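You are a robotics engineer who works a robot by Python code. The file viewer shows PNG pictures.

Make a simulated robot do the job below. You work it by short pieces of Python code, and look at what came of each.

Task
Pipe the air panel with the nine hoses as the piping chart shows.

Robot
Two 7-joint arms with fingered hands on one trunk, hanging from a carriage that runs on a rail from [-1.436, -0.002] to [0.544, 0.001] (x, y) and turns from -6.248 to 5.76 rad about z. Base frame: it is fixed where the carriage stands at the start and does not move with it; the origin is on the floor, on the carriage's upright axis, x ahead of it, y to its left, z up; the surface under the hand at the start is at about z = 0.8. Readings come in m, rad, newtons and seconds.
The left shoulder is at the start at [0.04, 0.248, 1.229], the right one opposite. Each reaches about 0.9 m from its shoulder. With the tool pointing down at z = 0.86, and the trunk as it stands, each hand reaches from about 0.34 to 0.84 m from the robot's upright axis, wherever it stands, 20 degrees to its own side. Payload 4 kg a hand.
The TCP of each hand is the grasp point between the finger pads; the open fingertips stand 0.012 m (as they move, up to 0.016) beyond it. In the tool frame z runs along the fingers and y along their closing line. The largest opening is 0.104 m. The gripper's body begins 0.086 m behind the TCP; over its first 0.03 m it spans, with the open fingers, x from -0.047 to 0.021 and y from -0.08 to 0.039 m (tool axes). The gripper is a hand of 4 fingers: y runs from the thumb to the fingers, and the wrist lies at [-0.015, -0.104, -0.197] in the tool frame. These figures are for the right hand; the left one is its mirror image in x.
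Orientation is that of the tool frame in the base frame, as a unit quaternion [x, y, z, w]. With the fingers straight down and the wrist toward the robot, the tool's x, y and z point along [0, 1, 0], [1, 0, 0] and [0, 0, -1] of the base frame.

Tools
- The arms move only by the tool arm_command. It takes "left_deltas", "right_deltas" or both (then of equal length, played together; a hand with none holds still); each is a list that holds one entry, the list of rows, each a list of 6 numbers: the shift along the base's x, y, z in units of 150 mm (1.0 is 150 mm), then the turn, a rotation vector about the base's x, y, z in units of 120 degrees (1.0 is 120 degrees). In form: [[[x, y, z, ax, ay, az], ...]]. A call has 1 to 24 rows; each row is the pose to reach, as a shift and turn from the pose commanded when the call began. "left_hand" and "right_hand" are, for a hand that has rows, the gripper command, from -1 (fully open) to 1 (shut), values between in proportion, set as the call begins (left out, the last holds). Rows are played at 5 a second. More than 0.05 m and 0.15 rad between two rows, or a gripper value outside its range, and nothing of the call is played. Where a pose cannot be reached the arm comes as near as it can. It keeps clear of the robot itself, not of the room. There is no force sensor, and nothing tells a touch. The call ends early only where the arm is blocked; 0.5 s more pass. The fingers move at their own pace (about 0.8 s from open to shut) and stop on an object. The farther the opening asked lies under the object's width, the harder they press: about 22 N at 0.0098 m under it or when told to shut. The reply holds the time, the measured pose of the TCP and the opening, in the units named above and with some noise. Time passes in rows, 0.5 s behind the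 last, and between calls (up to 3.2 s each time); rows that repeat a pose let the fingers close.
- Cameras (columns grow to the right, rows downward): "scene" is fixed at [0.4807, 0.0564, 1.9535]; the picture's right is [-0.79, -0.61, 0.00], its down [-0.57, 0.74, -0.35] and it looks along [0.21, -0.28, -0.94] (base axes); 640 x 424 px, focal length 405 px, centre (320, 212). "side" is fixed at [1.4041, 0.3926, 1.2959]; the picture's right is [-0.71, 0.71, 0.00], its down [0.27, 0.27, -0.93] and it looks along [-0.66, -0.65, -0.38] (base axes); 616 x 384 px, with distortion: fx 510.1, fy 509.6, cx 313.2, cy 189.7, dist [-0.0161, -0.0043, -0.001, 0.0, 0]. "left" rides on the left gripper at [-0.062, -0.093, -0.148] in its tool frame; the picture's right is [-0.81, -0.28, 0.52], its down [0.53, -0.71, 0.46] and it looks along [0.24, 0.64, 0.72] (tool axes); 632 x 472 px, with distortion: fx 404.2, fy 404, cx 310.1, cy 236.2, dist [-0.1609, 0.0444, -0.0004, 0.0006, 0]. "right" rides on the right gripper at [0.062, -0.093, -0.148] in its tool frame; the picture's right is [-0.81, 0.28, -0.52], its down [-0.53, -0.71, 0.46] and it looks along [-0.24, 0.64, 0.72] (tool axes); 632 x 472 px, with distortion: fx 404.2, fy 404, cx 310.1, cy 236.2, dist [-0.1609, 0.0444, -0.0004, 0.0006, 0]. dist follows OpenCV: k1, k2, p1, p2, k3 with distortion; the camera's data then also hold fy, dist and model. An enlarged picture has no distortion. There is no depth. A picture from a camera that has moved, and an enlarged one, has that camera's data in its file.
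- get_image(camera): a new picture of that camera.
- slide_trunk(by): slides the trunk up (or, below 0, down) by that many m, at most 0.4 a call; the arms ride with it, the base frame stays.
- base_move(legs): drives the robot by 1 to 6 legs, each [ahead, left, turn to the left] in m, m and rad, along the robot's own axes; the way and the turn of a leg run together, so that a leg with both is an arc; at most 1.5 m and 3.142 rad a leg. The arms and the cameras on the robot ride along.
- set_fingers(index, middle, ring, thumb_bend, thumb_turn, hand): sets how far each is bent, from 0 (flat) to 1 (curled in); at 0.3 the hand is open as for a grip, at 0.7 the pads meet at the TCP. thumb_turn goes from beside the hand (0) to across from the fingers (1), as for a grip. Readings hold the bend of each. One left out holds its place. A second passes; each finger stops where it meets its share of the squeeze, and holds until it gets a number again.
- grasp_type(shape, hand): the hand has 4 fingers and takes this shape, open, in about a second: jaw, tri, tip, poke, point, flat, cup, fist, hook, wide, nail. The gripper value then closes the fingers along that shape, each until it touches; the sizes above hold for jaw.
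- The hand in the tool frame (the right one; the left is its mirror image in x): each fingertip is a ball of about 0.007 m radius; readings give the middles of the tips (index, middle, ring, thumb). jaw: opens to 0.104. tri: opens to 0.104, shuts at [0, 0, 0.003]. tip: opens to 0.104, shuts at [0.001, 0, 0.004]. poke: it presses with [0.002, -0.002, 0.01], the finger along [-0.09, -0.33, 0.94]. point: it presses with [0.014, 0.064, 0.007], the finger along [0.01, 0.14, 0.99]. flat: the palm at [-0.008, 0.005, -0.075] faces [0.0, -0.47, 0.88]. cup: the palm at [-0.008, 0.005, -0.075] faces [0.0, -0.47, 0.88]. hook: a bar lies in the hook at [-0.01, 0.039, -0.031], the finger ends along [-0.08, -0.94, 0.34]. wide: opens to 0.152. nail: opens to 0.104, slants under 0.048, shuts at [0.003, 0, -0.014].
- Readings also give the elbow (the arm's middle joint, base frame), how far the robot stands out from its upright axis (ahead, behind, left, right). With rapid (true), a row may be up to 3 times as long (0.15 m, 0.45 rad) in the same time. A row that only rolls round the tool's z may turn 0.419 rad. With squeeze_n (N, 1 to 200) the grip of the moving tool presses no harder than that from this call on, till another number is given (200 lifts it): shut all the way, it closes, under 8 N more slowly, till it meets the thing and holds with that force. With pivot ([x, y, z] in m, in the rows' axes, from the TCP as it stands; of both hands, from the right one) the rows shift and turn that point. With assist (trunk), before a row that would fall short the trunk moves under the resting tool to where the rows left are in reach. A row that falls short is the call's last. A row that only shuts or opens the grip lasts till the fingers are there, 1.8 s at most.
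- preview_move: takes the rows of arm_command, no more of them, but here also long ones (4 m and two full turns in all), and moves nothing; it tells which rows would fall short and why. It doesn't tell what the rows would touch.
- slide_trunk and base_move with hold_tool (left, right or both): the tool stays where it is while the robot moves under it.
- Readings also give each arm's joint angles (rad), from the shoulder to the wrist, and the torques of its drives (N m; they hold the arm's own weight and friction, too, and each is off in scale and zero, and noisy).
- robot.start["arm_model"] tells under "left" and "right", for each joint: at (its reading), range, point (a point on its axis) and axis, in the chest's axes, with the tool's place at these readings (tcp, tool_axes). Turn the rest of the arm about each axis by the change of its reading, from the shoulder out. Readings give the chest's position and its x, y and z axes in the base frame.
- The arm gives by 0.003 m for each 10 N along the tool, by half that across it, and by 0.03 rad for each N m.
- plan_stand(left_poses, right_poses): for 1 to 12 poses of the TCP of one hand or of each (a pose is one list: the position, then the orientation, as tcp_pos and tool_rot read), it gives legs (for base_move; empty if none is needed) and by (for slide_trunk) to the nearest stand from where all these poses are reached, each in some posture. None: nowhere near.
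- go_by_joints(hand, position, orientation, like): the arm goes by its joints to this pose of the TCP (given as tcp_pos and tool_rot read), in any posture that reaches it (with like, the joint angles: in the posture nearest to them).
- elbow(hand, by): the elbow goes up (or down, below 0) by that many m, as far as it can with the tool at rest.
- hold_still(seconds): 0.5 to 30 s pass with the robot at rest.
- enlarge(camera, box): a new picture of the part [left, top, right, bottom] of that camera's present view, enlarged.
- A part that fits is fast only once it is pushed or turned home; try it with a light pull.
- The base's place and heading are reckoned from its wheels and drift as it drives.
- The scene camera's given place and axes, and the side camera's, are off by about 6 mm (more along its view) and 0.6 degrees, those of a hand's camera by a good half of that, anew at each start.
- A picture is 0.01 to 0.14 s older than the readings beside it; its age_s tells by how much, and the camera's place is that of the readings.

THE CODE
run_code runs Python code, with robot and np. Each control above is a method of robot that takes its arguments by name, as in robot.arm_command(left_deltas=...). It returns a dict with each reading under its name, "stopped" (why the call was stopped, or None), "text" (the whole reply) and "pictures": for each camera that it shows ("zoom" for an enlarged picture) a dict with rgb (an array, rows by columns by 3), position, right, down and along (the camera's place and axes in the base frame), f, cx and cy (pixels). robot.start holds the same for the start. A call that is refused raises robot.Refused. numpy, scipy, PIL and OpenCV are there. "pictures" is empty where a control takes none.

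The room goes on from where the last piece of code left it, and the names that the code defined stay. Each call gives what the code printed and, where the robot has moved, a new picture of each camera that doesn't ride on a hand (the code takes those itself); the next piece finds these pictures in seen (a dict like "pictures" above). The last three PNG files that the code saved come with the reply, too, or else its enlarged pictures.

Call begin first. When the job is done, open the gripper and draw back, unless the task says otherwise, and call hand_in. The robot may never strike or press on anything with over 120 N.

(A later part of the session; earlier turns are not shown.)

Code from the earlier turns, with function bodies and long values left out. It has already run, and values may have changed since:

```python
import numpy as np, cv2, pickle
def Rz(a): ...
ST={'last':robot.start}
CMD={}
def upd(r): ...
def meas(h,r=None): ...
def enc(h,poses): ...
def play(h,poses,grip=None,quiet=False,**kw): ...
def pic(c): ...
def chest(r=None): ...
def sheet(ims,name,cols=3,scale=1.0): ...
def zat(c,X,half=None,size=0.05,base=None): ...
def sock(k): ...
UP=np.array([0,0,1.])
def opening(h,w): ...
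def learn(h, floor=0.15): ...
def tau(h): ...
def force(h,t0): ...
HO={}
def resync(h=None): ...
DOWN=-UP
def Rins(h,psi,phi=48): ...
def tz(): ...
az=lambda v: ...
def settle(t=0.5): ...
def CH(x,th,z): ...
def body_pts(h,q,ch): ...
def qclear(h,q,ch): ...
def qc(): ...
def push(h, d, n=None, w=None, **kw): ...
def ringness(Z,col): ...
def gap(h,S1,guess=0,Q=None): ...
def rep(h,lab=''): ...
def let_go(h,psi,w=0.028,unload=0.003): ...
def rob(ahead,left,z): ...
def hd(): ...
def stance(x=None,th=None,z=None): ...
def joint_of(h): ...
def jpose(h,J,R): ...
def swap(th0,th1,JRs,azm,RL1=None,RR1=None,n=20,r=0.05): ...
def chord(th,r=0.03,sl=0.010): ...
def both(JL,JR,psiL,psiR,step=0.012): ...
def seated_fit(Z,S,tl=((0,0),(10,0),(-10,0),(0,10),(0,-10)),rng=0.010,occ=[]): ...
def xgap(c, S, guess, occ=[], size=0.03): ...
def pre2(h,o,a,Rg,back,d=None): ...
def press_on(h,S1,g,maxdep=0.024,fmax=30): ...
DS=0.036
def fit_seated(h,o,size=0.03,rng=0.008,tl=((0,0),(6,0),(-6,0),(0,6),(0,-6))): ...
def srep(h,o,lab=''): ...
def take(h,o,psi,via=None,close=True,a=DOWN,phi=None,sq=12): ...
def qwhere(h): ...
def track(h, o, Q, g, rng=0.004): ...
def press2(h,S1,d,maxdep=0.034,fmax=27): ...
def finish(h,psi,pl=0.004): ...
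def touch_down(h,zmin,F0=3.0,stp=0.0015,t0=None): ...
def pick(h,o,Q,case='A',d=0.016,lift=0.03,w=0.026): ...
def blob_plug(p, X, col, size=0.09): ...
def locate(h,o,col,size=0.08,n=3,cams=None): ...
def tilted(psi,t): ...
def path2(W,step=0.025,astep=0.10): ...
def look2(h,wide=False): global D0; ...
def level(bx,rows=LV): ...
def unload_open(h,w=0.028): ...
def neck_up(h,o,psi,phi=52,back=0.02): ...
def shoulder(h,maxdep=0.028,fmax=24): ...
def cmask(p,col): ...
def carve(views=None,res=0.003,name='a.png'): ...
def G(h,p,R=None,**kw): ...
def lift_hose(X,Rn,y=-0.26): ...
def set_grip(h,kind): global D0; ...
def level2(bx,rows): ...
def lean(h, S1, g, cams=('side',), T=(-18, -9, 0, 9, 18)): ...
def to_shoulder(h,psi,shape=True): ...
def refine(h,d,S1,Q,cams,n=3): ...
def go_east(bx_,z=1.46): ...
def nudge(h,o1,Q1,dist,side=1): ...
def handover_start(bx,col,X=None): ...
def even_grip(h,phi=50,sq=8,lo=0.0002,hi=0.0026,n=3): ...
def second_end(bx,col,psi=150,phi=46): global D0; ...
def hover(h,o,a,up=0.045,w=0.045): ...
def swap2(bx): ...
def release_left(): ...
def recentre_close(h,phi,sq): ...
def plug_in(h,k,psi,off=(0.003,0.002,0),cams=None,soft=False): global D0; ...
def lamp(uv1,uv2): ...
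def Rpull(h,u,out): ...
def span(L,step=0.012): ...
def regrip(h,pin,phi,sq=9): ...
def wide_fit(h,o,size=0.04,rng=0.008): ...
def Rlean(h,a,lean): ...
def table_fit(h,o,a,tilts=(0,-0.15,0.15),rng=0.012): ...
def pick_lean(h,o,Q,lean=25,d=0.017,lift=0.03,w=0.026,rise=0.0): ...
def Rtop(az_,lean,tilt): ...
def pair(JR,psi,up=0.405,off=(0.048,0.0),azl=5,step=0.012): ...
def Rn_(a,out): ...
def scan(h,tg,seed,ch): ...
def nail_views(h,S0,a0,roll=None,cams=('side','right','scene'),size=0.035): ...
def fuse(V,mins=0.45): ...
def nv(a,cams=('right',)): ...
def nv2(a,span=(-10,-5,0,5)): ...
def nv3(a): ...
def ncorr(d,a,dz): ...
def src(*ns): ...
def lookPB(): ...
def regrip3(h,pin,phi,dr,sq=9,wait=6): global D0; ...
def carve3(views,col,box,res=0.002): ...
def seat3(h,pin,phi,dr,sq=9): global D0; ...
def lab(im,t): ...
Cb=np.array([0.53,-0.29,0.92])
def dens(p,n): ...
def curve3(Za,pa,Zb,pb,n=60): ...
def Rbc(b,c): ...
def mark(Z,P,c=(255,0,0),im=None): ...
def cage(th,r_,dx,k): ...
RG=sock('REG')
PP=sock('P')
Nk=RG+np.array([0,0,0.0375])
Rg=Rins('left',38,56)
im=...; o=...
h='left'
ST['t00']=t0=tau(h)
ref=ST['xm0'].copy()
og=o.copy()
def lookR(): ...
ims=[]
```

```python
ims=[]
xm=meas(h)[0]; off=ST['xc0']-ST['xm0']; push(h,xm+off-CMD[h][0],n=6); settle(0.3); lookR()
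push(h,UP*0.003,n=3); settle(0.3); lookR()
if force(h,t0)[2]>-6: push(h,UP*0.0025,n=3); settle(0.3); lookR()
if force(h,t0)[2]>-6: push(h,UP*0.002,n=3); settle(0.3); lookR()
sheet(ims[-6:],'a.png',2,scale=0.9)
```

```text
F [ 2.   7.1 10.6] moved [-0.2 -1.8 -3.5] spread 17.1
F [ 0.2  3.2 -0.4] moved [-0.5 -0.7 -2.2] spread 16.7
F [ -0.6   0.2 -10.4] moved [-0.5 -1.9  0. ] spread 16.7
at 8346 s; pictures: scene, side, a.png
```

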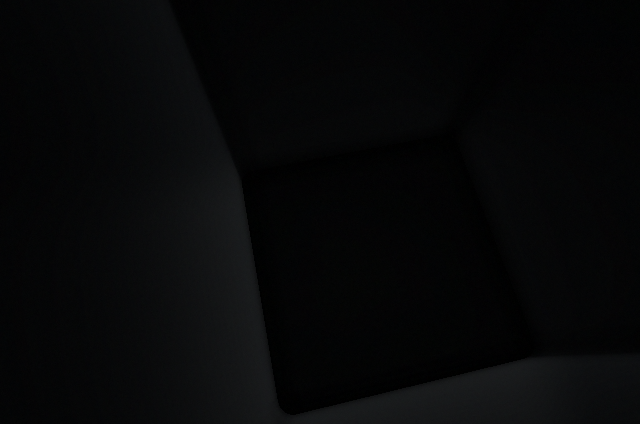

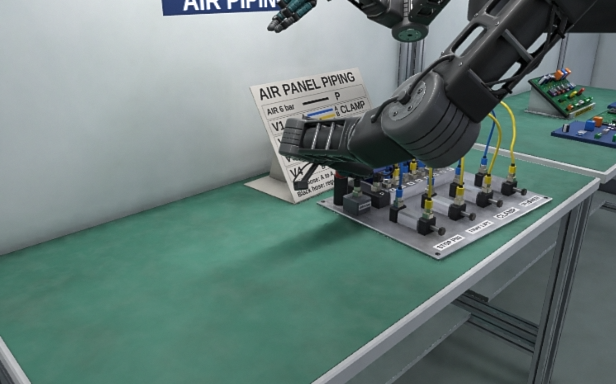

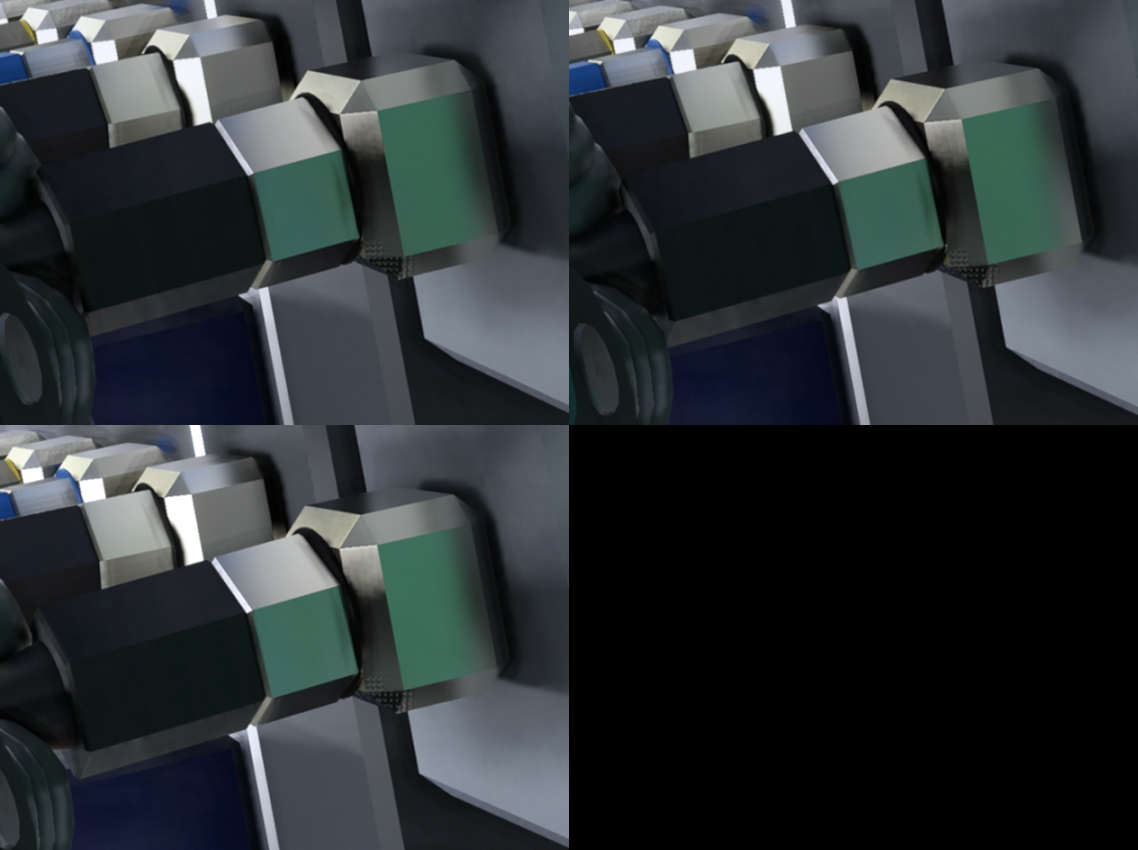

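```python
ims=[]
push(h,DOWN*0.007,n=5); settle(0.3); lookR()
push(h,UP*0.0025,n=2); settle(0.3); lookR()
def roll_of():
    o_,Q_,s_,g_,im_=fit_seated('left',og,size=0.026,rng=0.004,tl=((0,0),)); a_=az(Q_[:,0])%60; print('   corner az',round(float(a_),1)); return a_,im_
a0,im=roll_of()
def spin(deg,n=6):
    x,R=CMD[h]; c=x+R@np.array([0,0,0.003]); ch=[(c+Rz(deg*k/n)@(x-c),Rz(deg*k/n)@R) for k in range(1,n+1)]
    upd(robot.arm_command(left_deltas=[enc(h,ch)])); CMD[h]=ch[-1]; settle(0.4)
t1=tau(h); spin(7,4); lookR(); a1,im1=roll_of()
spin(7,4); lookR(); a2,im2=roll_of()
sheet(ims[-3:]+[im,im1,im2],'a.png',3,scale=0.8)
```

```text
F [0.8 6.  7.5] moved [-0.8 -2.9 -2.7] spread 17.1
F [0.  3.3 3.9] moved [-0.4 -2.4 -1. ] spread 17.3
 plug [ 0.571  -0.3032  0.8553] tilt [2.7 4.6] 0.79 gap -1.5 0.0 neck in tool [1.1 0.7 4.1]
   corner az 24.5
F [0.6 2.2 3.3] moved [ 0.7 -1.8 -1.7] spread 17.3
 plug [ 0.5707 -0.3024  0.8546] tilt [3.  4.5] 0.78 gap -1.5 0.0 neck in tool [1.2 0.8 4.2]
   corner az 24.7
F [0.6 0.9 3.3] moved [ 0.3 -1.7 -1.7] spread 17.3
 plug [ 0.5705 -0.3023  0.8561] tilt [3.7 4.6] 0.76 gap -1.5 0.0 neck in tool [1.2 1.2 4.3]
   corner az 24.4
at 8352 s; pictures: scene, side, a.png
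```

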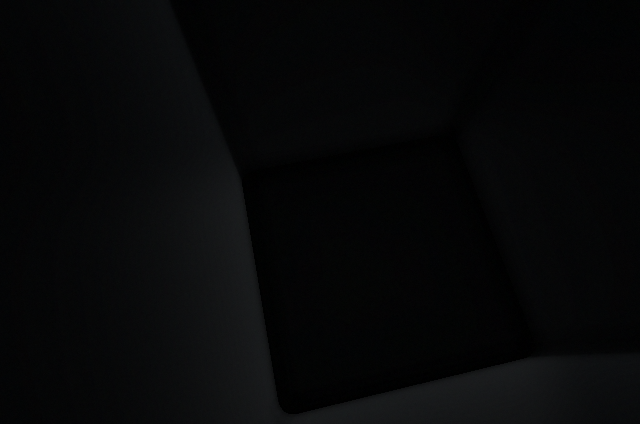

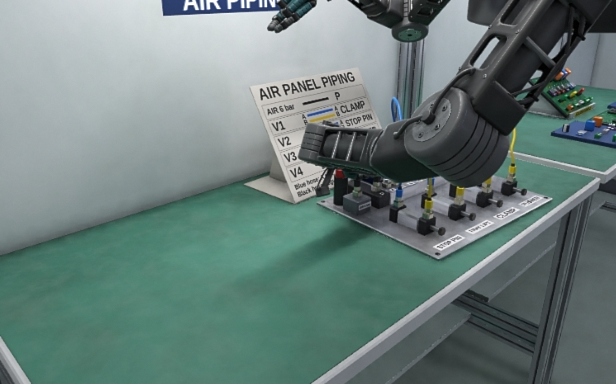

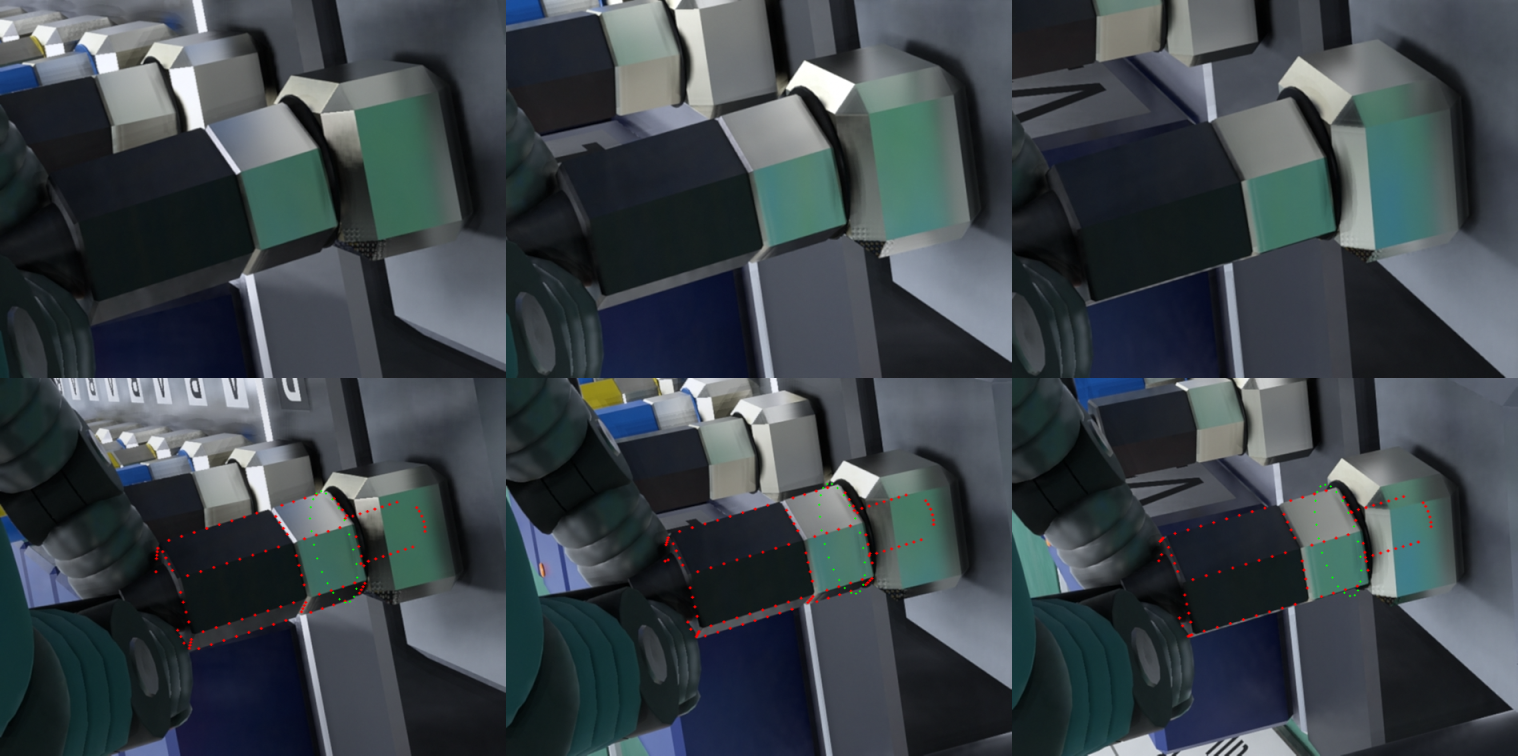

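```python
ims=[]
spin(-10,5)
push(h,DOWN*0.004,n=4); settle(0.3); lookR()
if force(h,t0)[2]<19: push(h,DOWN*0.003,n=3); settle(0.3); lookR()
xm=meas(h)[0]; push(h,xm+off-CMD[h][0],n=6); settle(0.3); lookR()
upd(robot.arm_command(left_deltas=[enc(h,[CMD[h]]*4)],left_hand=opening(h,0.026))); settle(0.5); resync(h); x,R=CMD[h]
G(h,x-R[:,2]*0.02,step=0.005); G(h,x-R[:,2]*0.07,step=0.012)
r=G('left',[0.68,-0.22,0.93],Rins('left',75,64),step=0.02,astep=0.1,grip=opening('left',0.05)); r=G('left',[0.665,-0.225,0.905],Rins('left',95,68),step=0.015); settle(0.5)
Z1=zat('left',RG+UP*0.005,size=0.015); Z2=zat('left',PP+UP*0.005,size=0.015)
sheet([Z1,Z2,zat('left',sock('SA')+UP*0.005,size=0.015),zat('side',Cb,size=0.1)],'a.png',2)
```

```text
F [ 1.   7.2 13.9] moved [-0.3 -2.5 -3.3] spread 16.6
F [ 1.8  8.5 21.1] moved [-0.3 -2.8 -4.1] spread 16.6
F [0.6 4.  5.8] moved [ 0.4 -2.4 -2. ] spread 17.1
at 8367 s; pictures: scene, side, a.png
```

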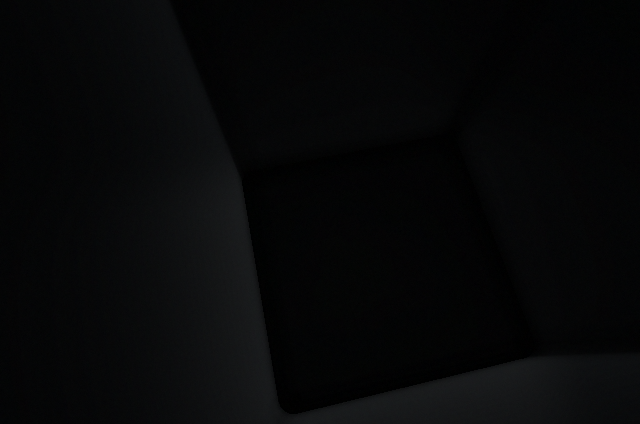

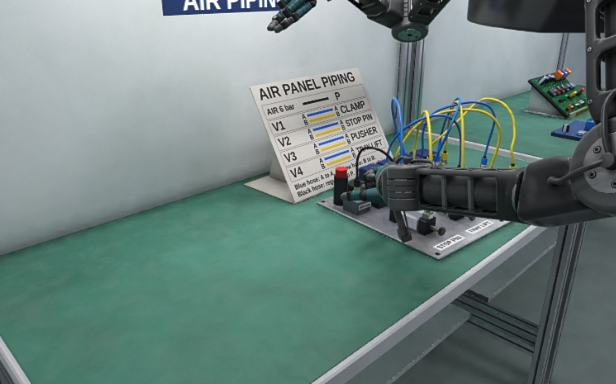

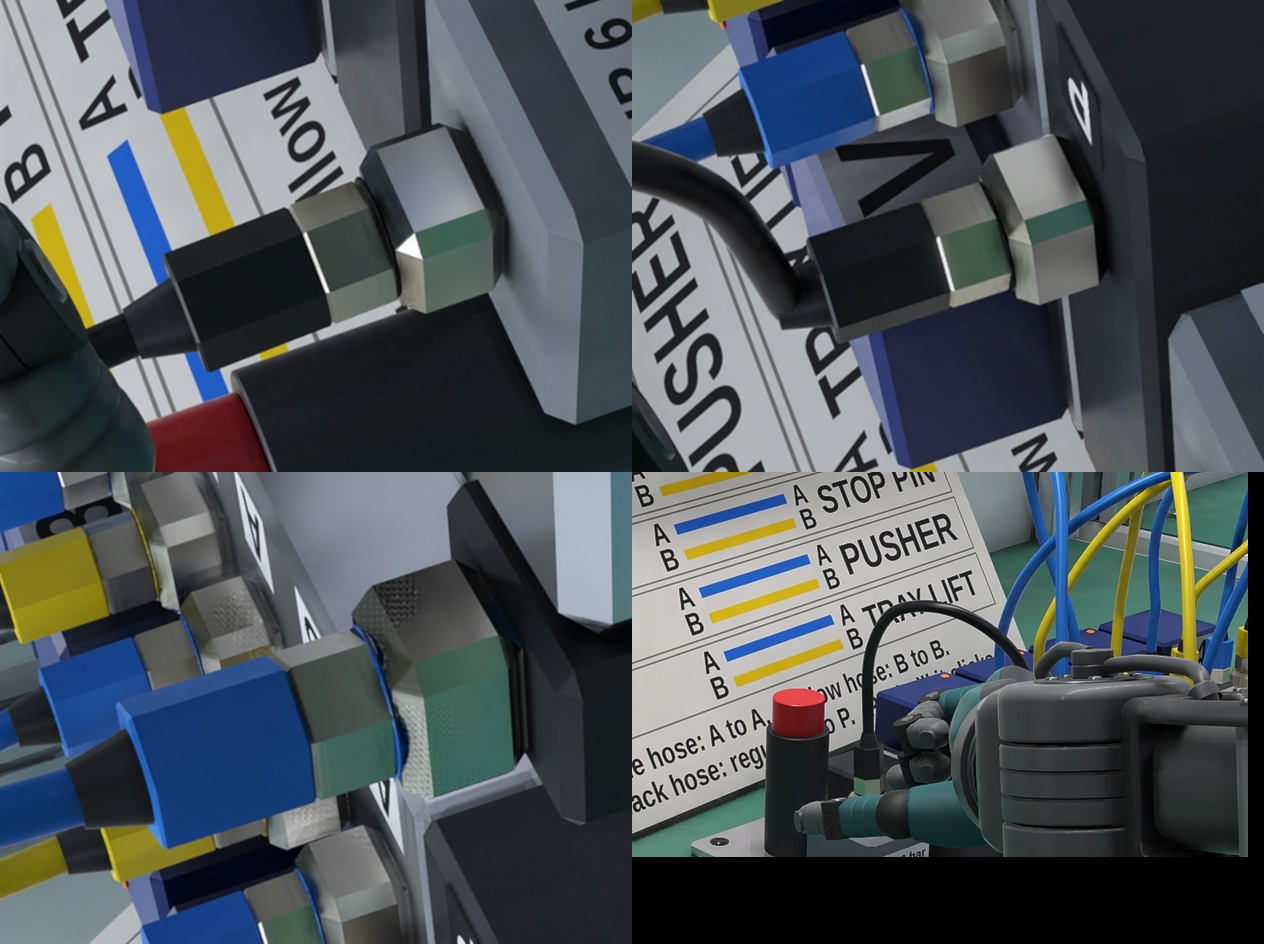

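```python
G('left',[0.69,-0.10,0.95],Rins('left',100,66),step=0.025,astep=0.1)
stance(None,-25); r=upd(robot.elbow(hand='right',by=-0.06)); resync('right'); print(r['right_elbow'],qwhere('right'),CMD['right'][0])
G('left',[0.78,-0.01,0.93],Rins('left',98,66),step=0.025,astep=0.1); print(ST['last']['left_joint angles'],qwhere('left'))
q=np.array(ST['last']['right_joint angles']); print([round(float(qclear('right',q,CH(x_,hd(),tz()))),3) for x_ in np.arange(0.45,-0.1,-0.05)])
ql=np.array(ST['last']['left_joint angles']); print([round(float(qclear('left',ql,CH(x_,hd(),tz()))),3) for x_ in np.arange(0.45,-0.1,-0.05)])
print(np.round([p for p,r_ in body_pts('right',q,chest())[0]],2))
```

```text
stance [0.4851, 0.004, -0.442] 1.3805 [0.163, 0.092]
[0.3569, -0.4602, 1.1503] [(0.089, [0.357, -0.463, 1.149], 0.06, 2), (0.142, [0.451, -0.458, 1.217], 0.055, 3), (0.147, [0.545, -0.453, 1.285], 0.055, 4)] [ 0.7936 -0.3665  1.2131]
[-0.091, 1.082, -0.794, 1.958, -0.902, 0.803, -0.098] [(0.162, [0.851, 0.162, 0.932], 0.025, 6), (0.176, [0.814, 0.119, 0.997], 0.04, 7), (0.212, [0.86, 0.177, 1.023], 0.055, 5)]
[0.089, 0.089, 0.089, 0.09, 0.104, 0.12, 0.084, 0.055, 0.039, 0.038, 0.048]
[0.161, 0.161, 0.161, 0.161, 0.161, 0.161, 0.161, 0.161, 0.161, 0.161, 0.161]
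[[ 0.39 -0.33  1.29]
 [ 0.37 -0.4   1.22]
 [ 0.36 -0.46  1.15]
 [ 0.45 -0.46  1.22]
 [ 0.55 -0.45  1.28]
 [ 0.64 -0.45  1.35]
 [ 0.63 -0.43  1.26]
 [ 0.69 -0.4   1.31]]
at 8373 s; pictures: scene, side
```

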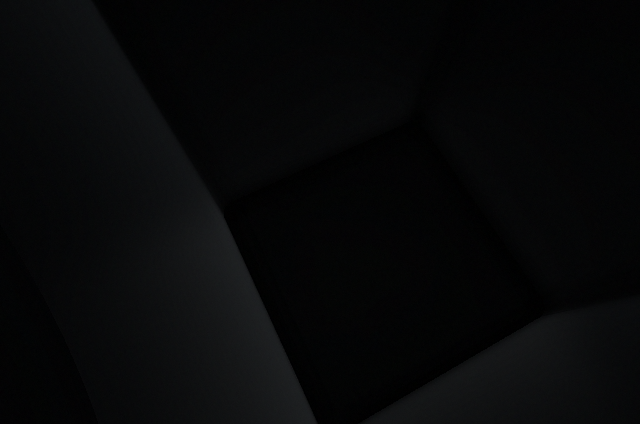

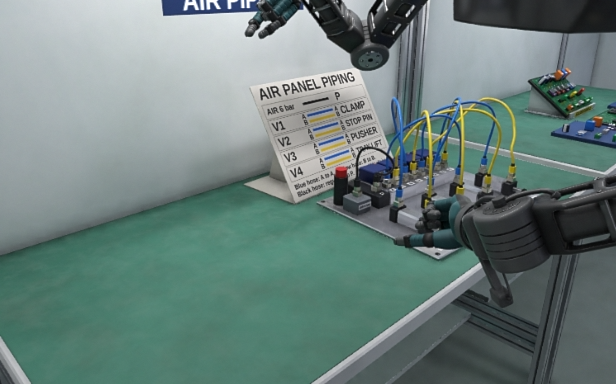

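```python
stance(0.26,None); G('left',[0.555,-0.02,0.93],Rins('left',98,66),step=0.02); settle(0.5)
def closeups(ks,name):
    b=pic('left'); sheet([lab(zat('left',sock(k)+np.array([0.002,0,0.005]),size=0.014,base=b),k) for k in ks],name,3,scale=0.85)
closeups(['SB','SA','TB','TA','V1A','V1B','V2A','V2B','CB'],'a.png')
```

```text
stance [0.2573, 0.0021, -0.438] 1.3805 [0.162, 0.101]
at 8376 s; pictures: scene, side, a.png
```

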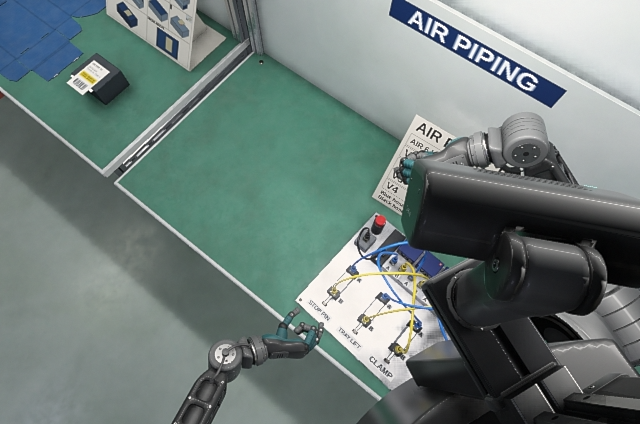

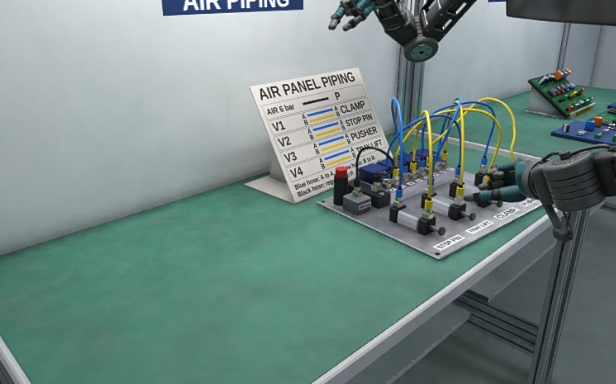

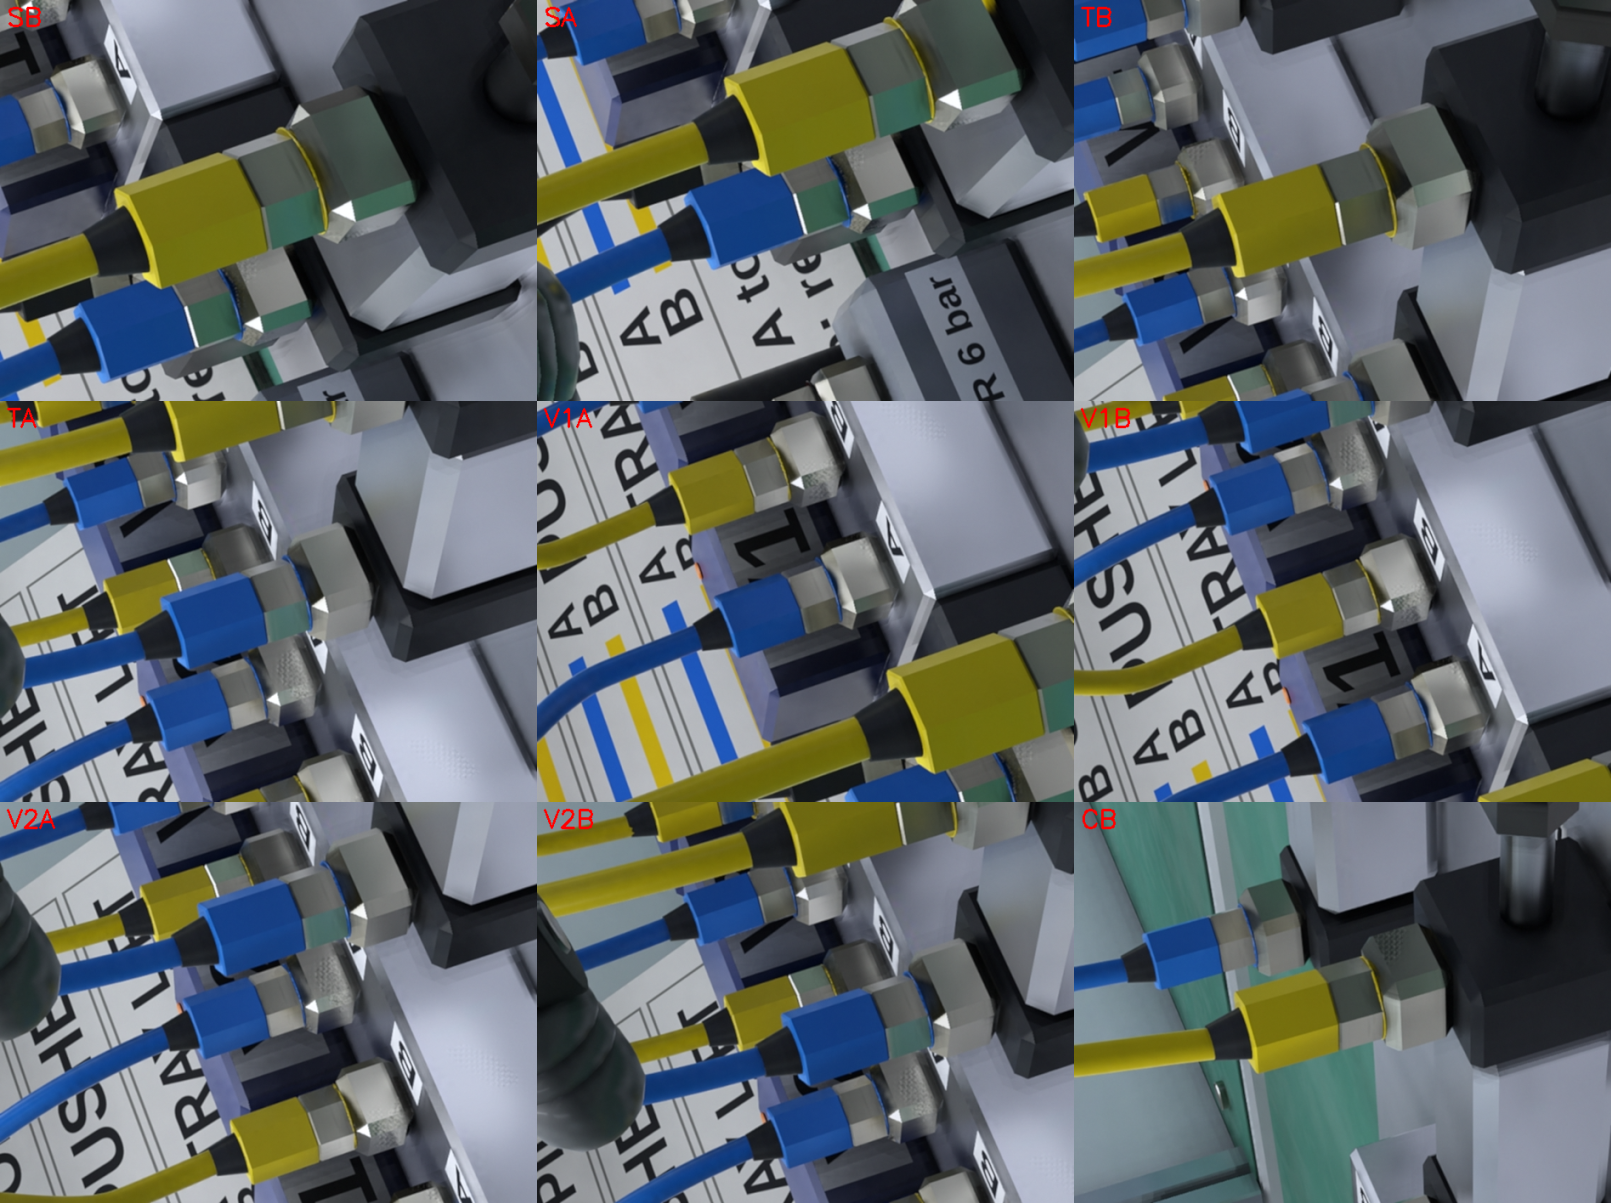

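```python
stance(None,None,1.43); G('left',[0.555,-0.01,0.935],Rins('left',98,66),step=0.02)
r=upd(robot.elbow(hand='right',by=-0.05)); resync('right'); print(r['right_elbow'],qwhere('right'),CMD['right'][0])
q=np.array(ST['last']['right_joint angles']); cl=[round(float(qclear('right',q,CH(x_,hd(),tz()))),3) for x_ in np.arange(0.25,-0.3,-0.05)]; print(cl)
assert min(cl[:7])>0.06
stance(0.10,None); settle(0.5); print(CMD['left'][0])
closeups(['CB','CA','V2B','V3A','V3B','V4A'],'a.png')
stance(-0.02,None); settle(0.5); print(CMD['left'][0])
closeups(['PB','PA','V4B','V4A','V3B','CA'],'b.png')
```

```text
stance [0.2573, 0.0021, -0.438] 1.4295 [0.195, 0.131]
[0.1806, -0.4009, 1.1476] [(0.142, [0.182, -0.402, 1.146], 0.06, 2), (0.15, [0.417, -0.45, 1.405], 0.055, 5), (0.167, [0.337, -0.433, 1.317], 0.055, 4)] [ 0.5683 -0.3684  1.2619]
[0.142, 0.151, 0.151, 0.135, 0.113, 0.1, 0.096, 0.088, 0.075, 0.068, 0.056]
stance [0.1018, -0.0007, -0.435] 1.4295 [0.168, 0.136]
[ 0.398  -0.0087  0.9363]
stance [-0.021, 0.0013, -0.436] 1.4295 [0.169, 0.099]
[ 0.2751 -0.0093  0.9361]
at 8386 s; pictures: scene, side, a.png, b.png
```

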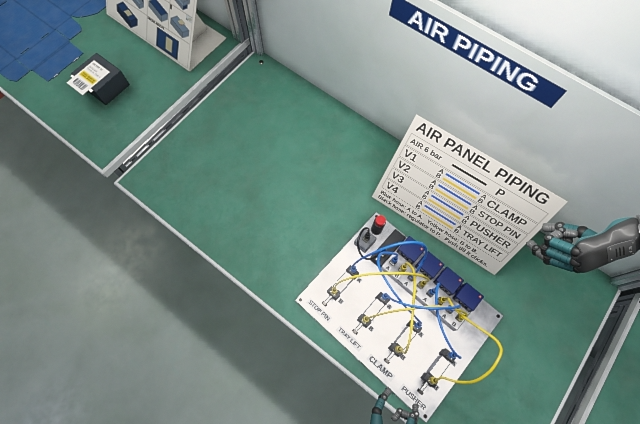

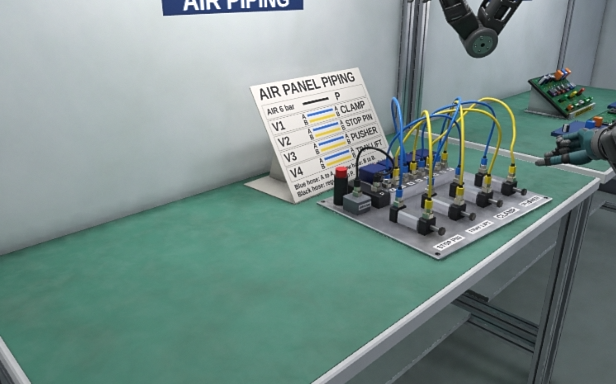

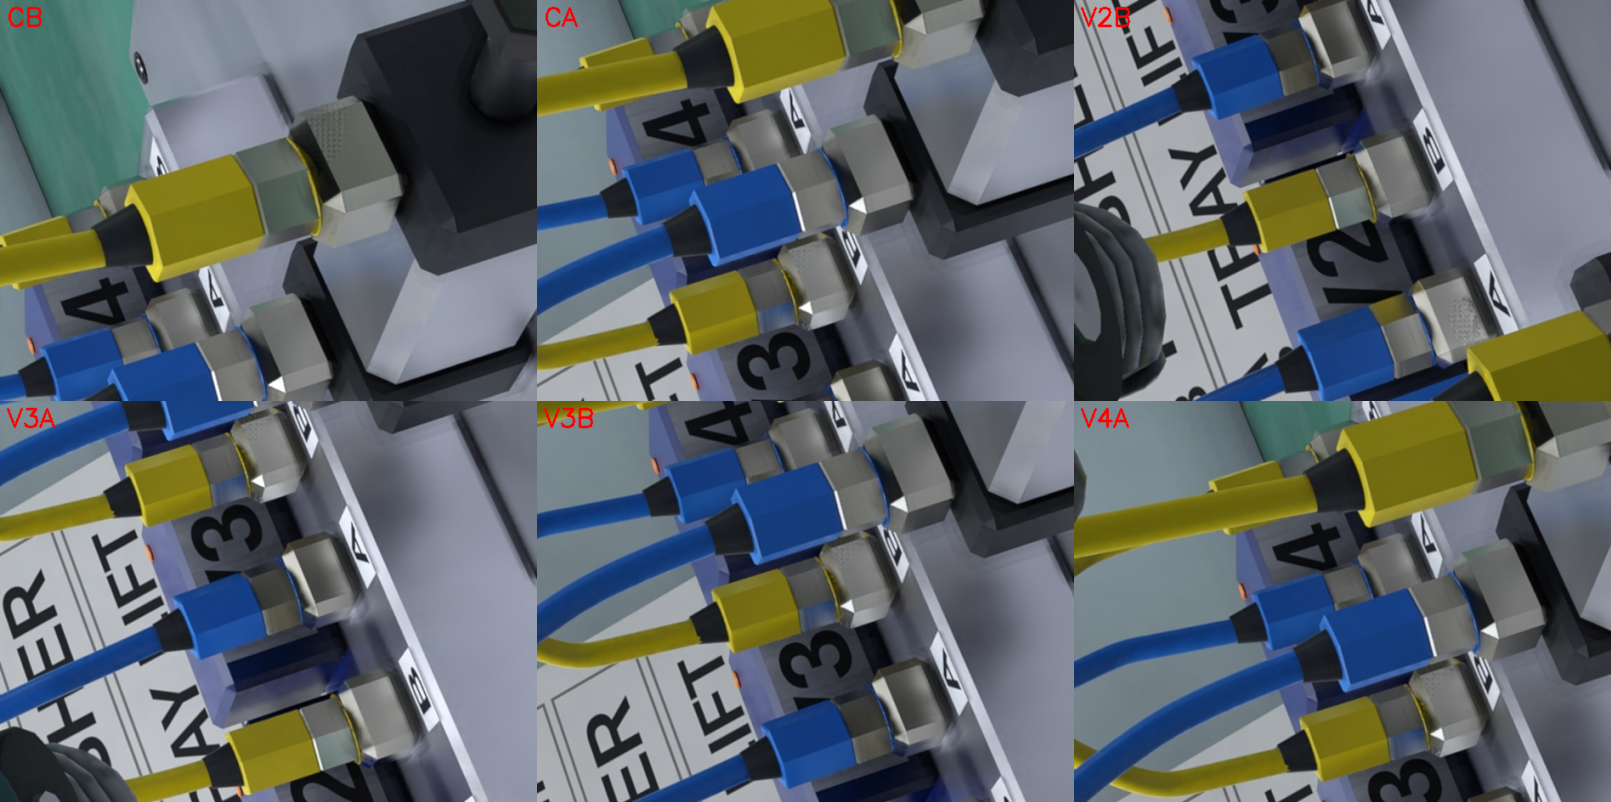

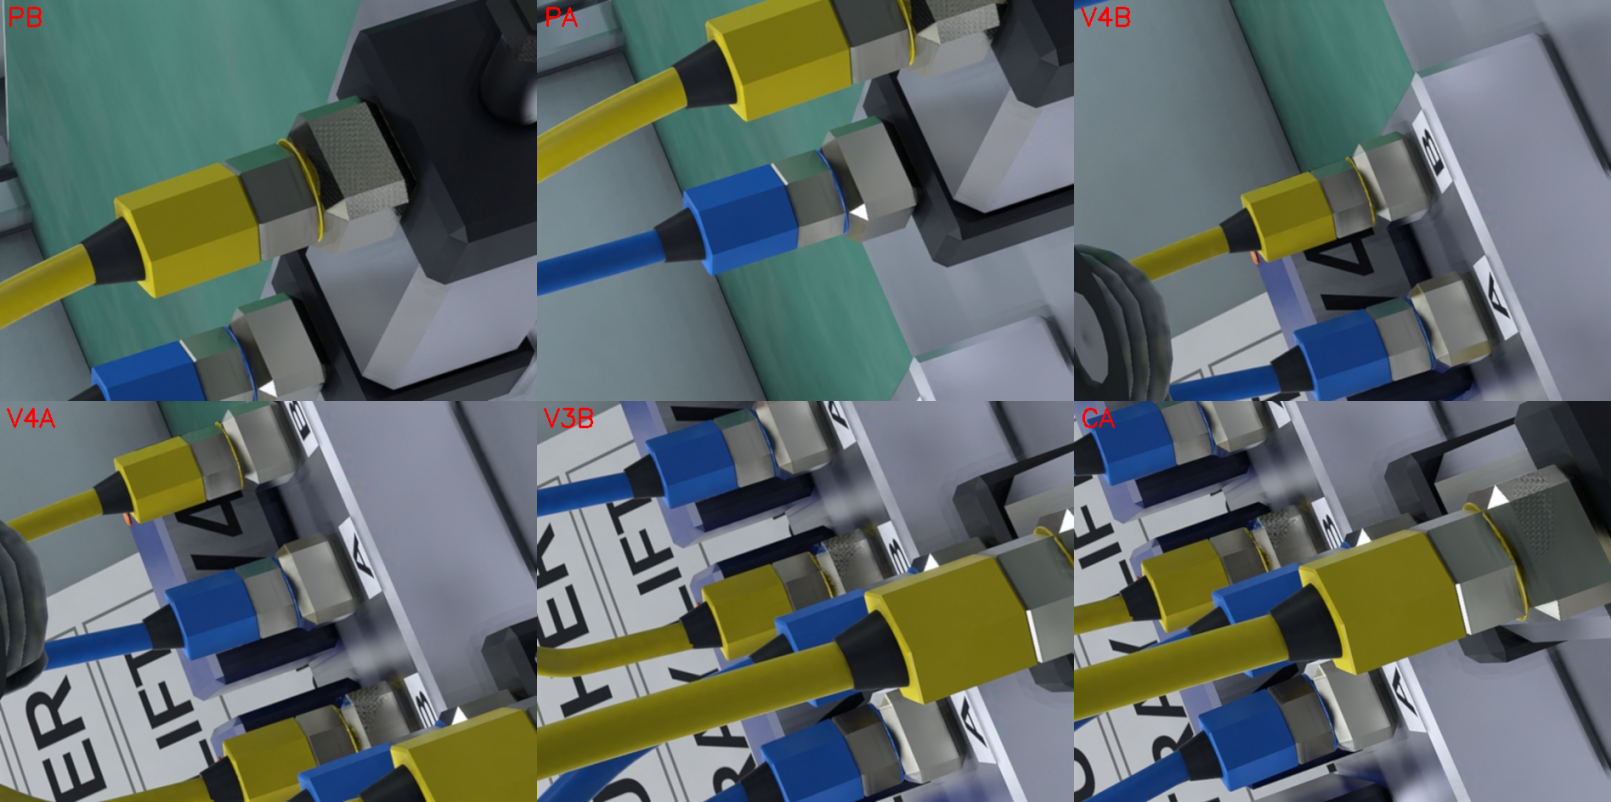

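```python
G('left',[0.30,0.14,1.08],Rins('left',120,55),step=0.03,astep=0.1)
stance(None,None,1.50)
for h_ in ('left','right'):
    upd(robot.grasp_type(shape='jaw',hand=h_)); play(h_,[CMD[h_]]*4,grip=-1.0)
settle(10); print(CMD['left'][0], CMD['right'][0], ST['last']['left_opening'], ST['last']['right_opening'], qc())
sheet([zat('scene',[0.39,-0.2,0.92],size=0.22),zat('side',[0.42,-0.22,0.93],size=0.15),zat('side',[0.53,-0.29,0.87],size=0.04),zat('side',[0.36,-0.16,0.87],size=0.07)],'a.png',2)
```

```text
stance [-0.0211, 0.0013, -0.436] 1.5005 [0.458, 0.097]
[0.2988 0.1416 1.1514] [ 0.29   -0.3661  1.3331] 0.0976 0.0974 [0.458, 0.097]
at 8404 s; pictures: scene, side, a.png
```

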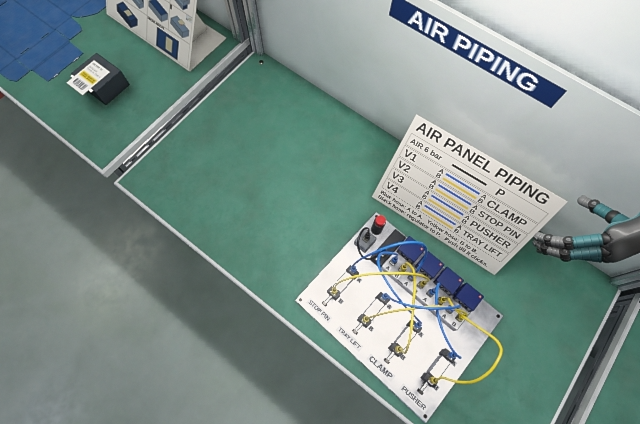

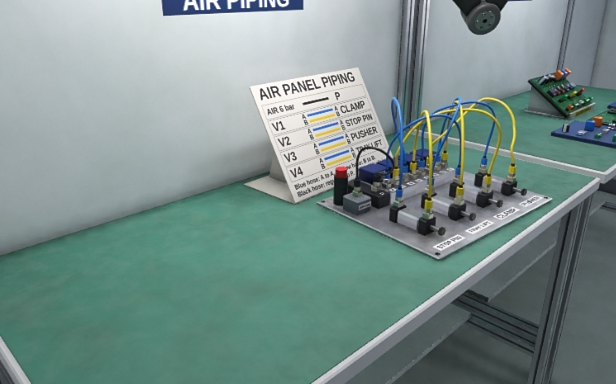

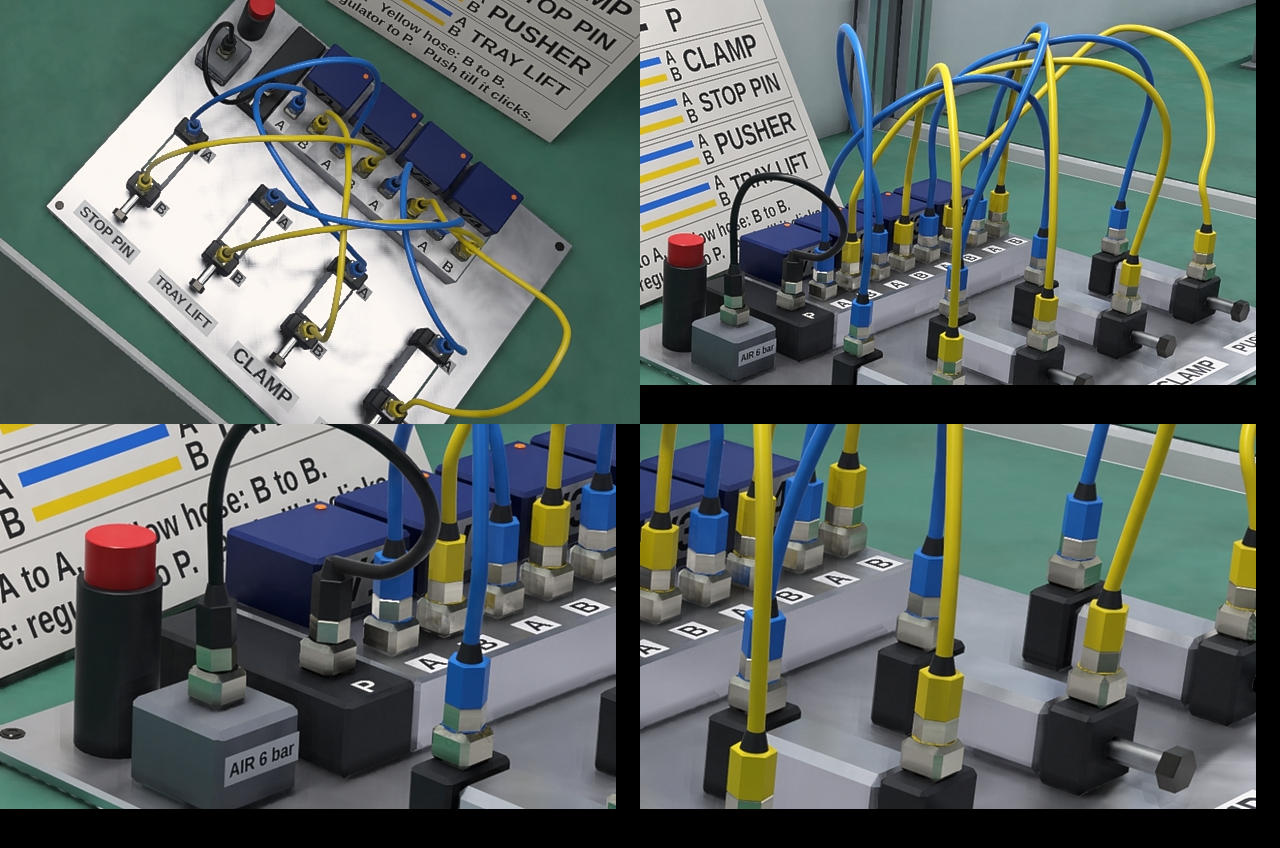

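Request:
hand_in()

```text
Handed in.
```

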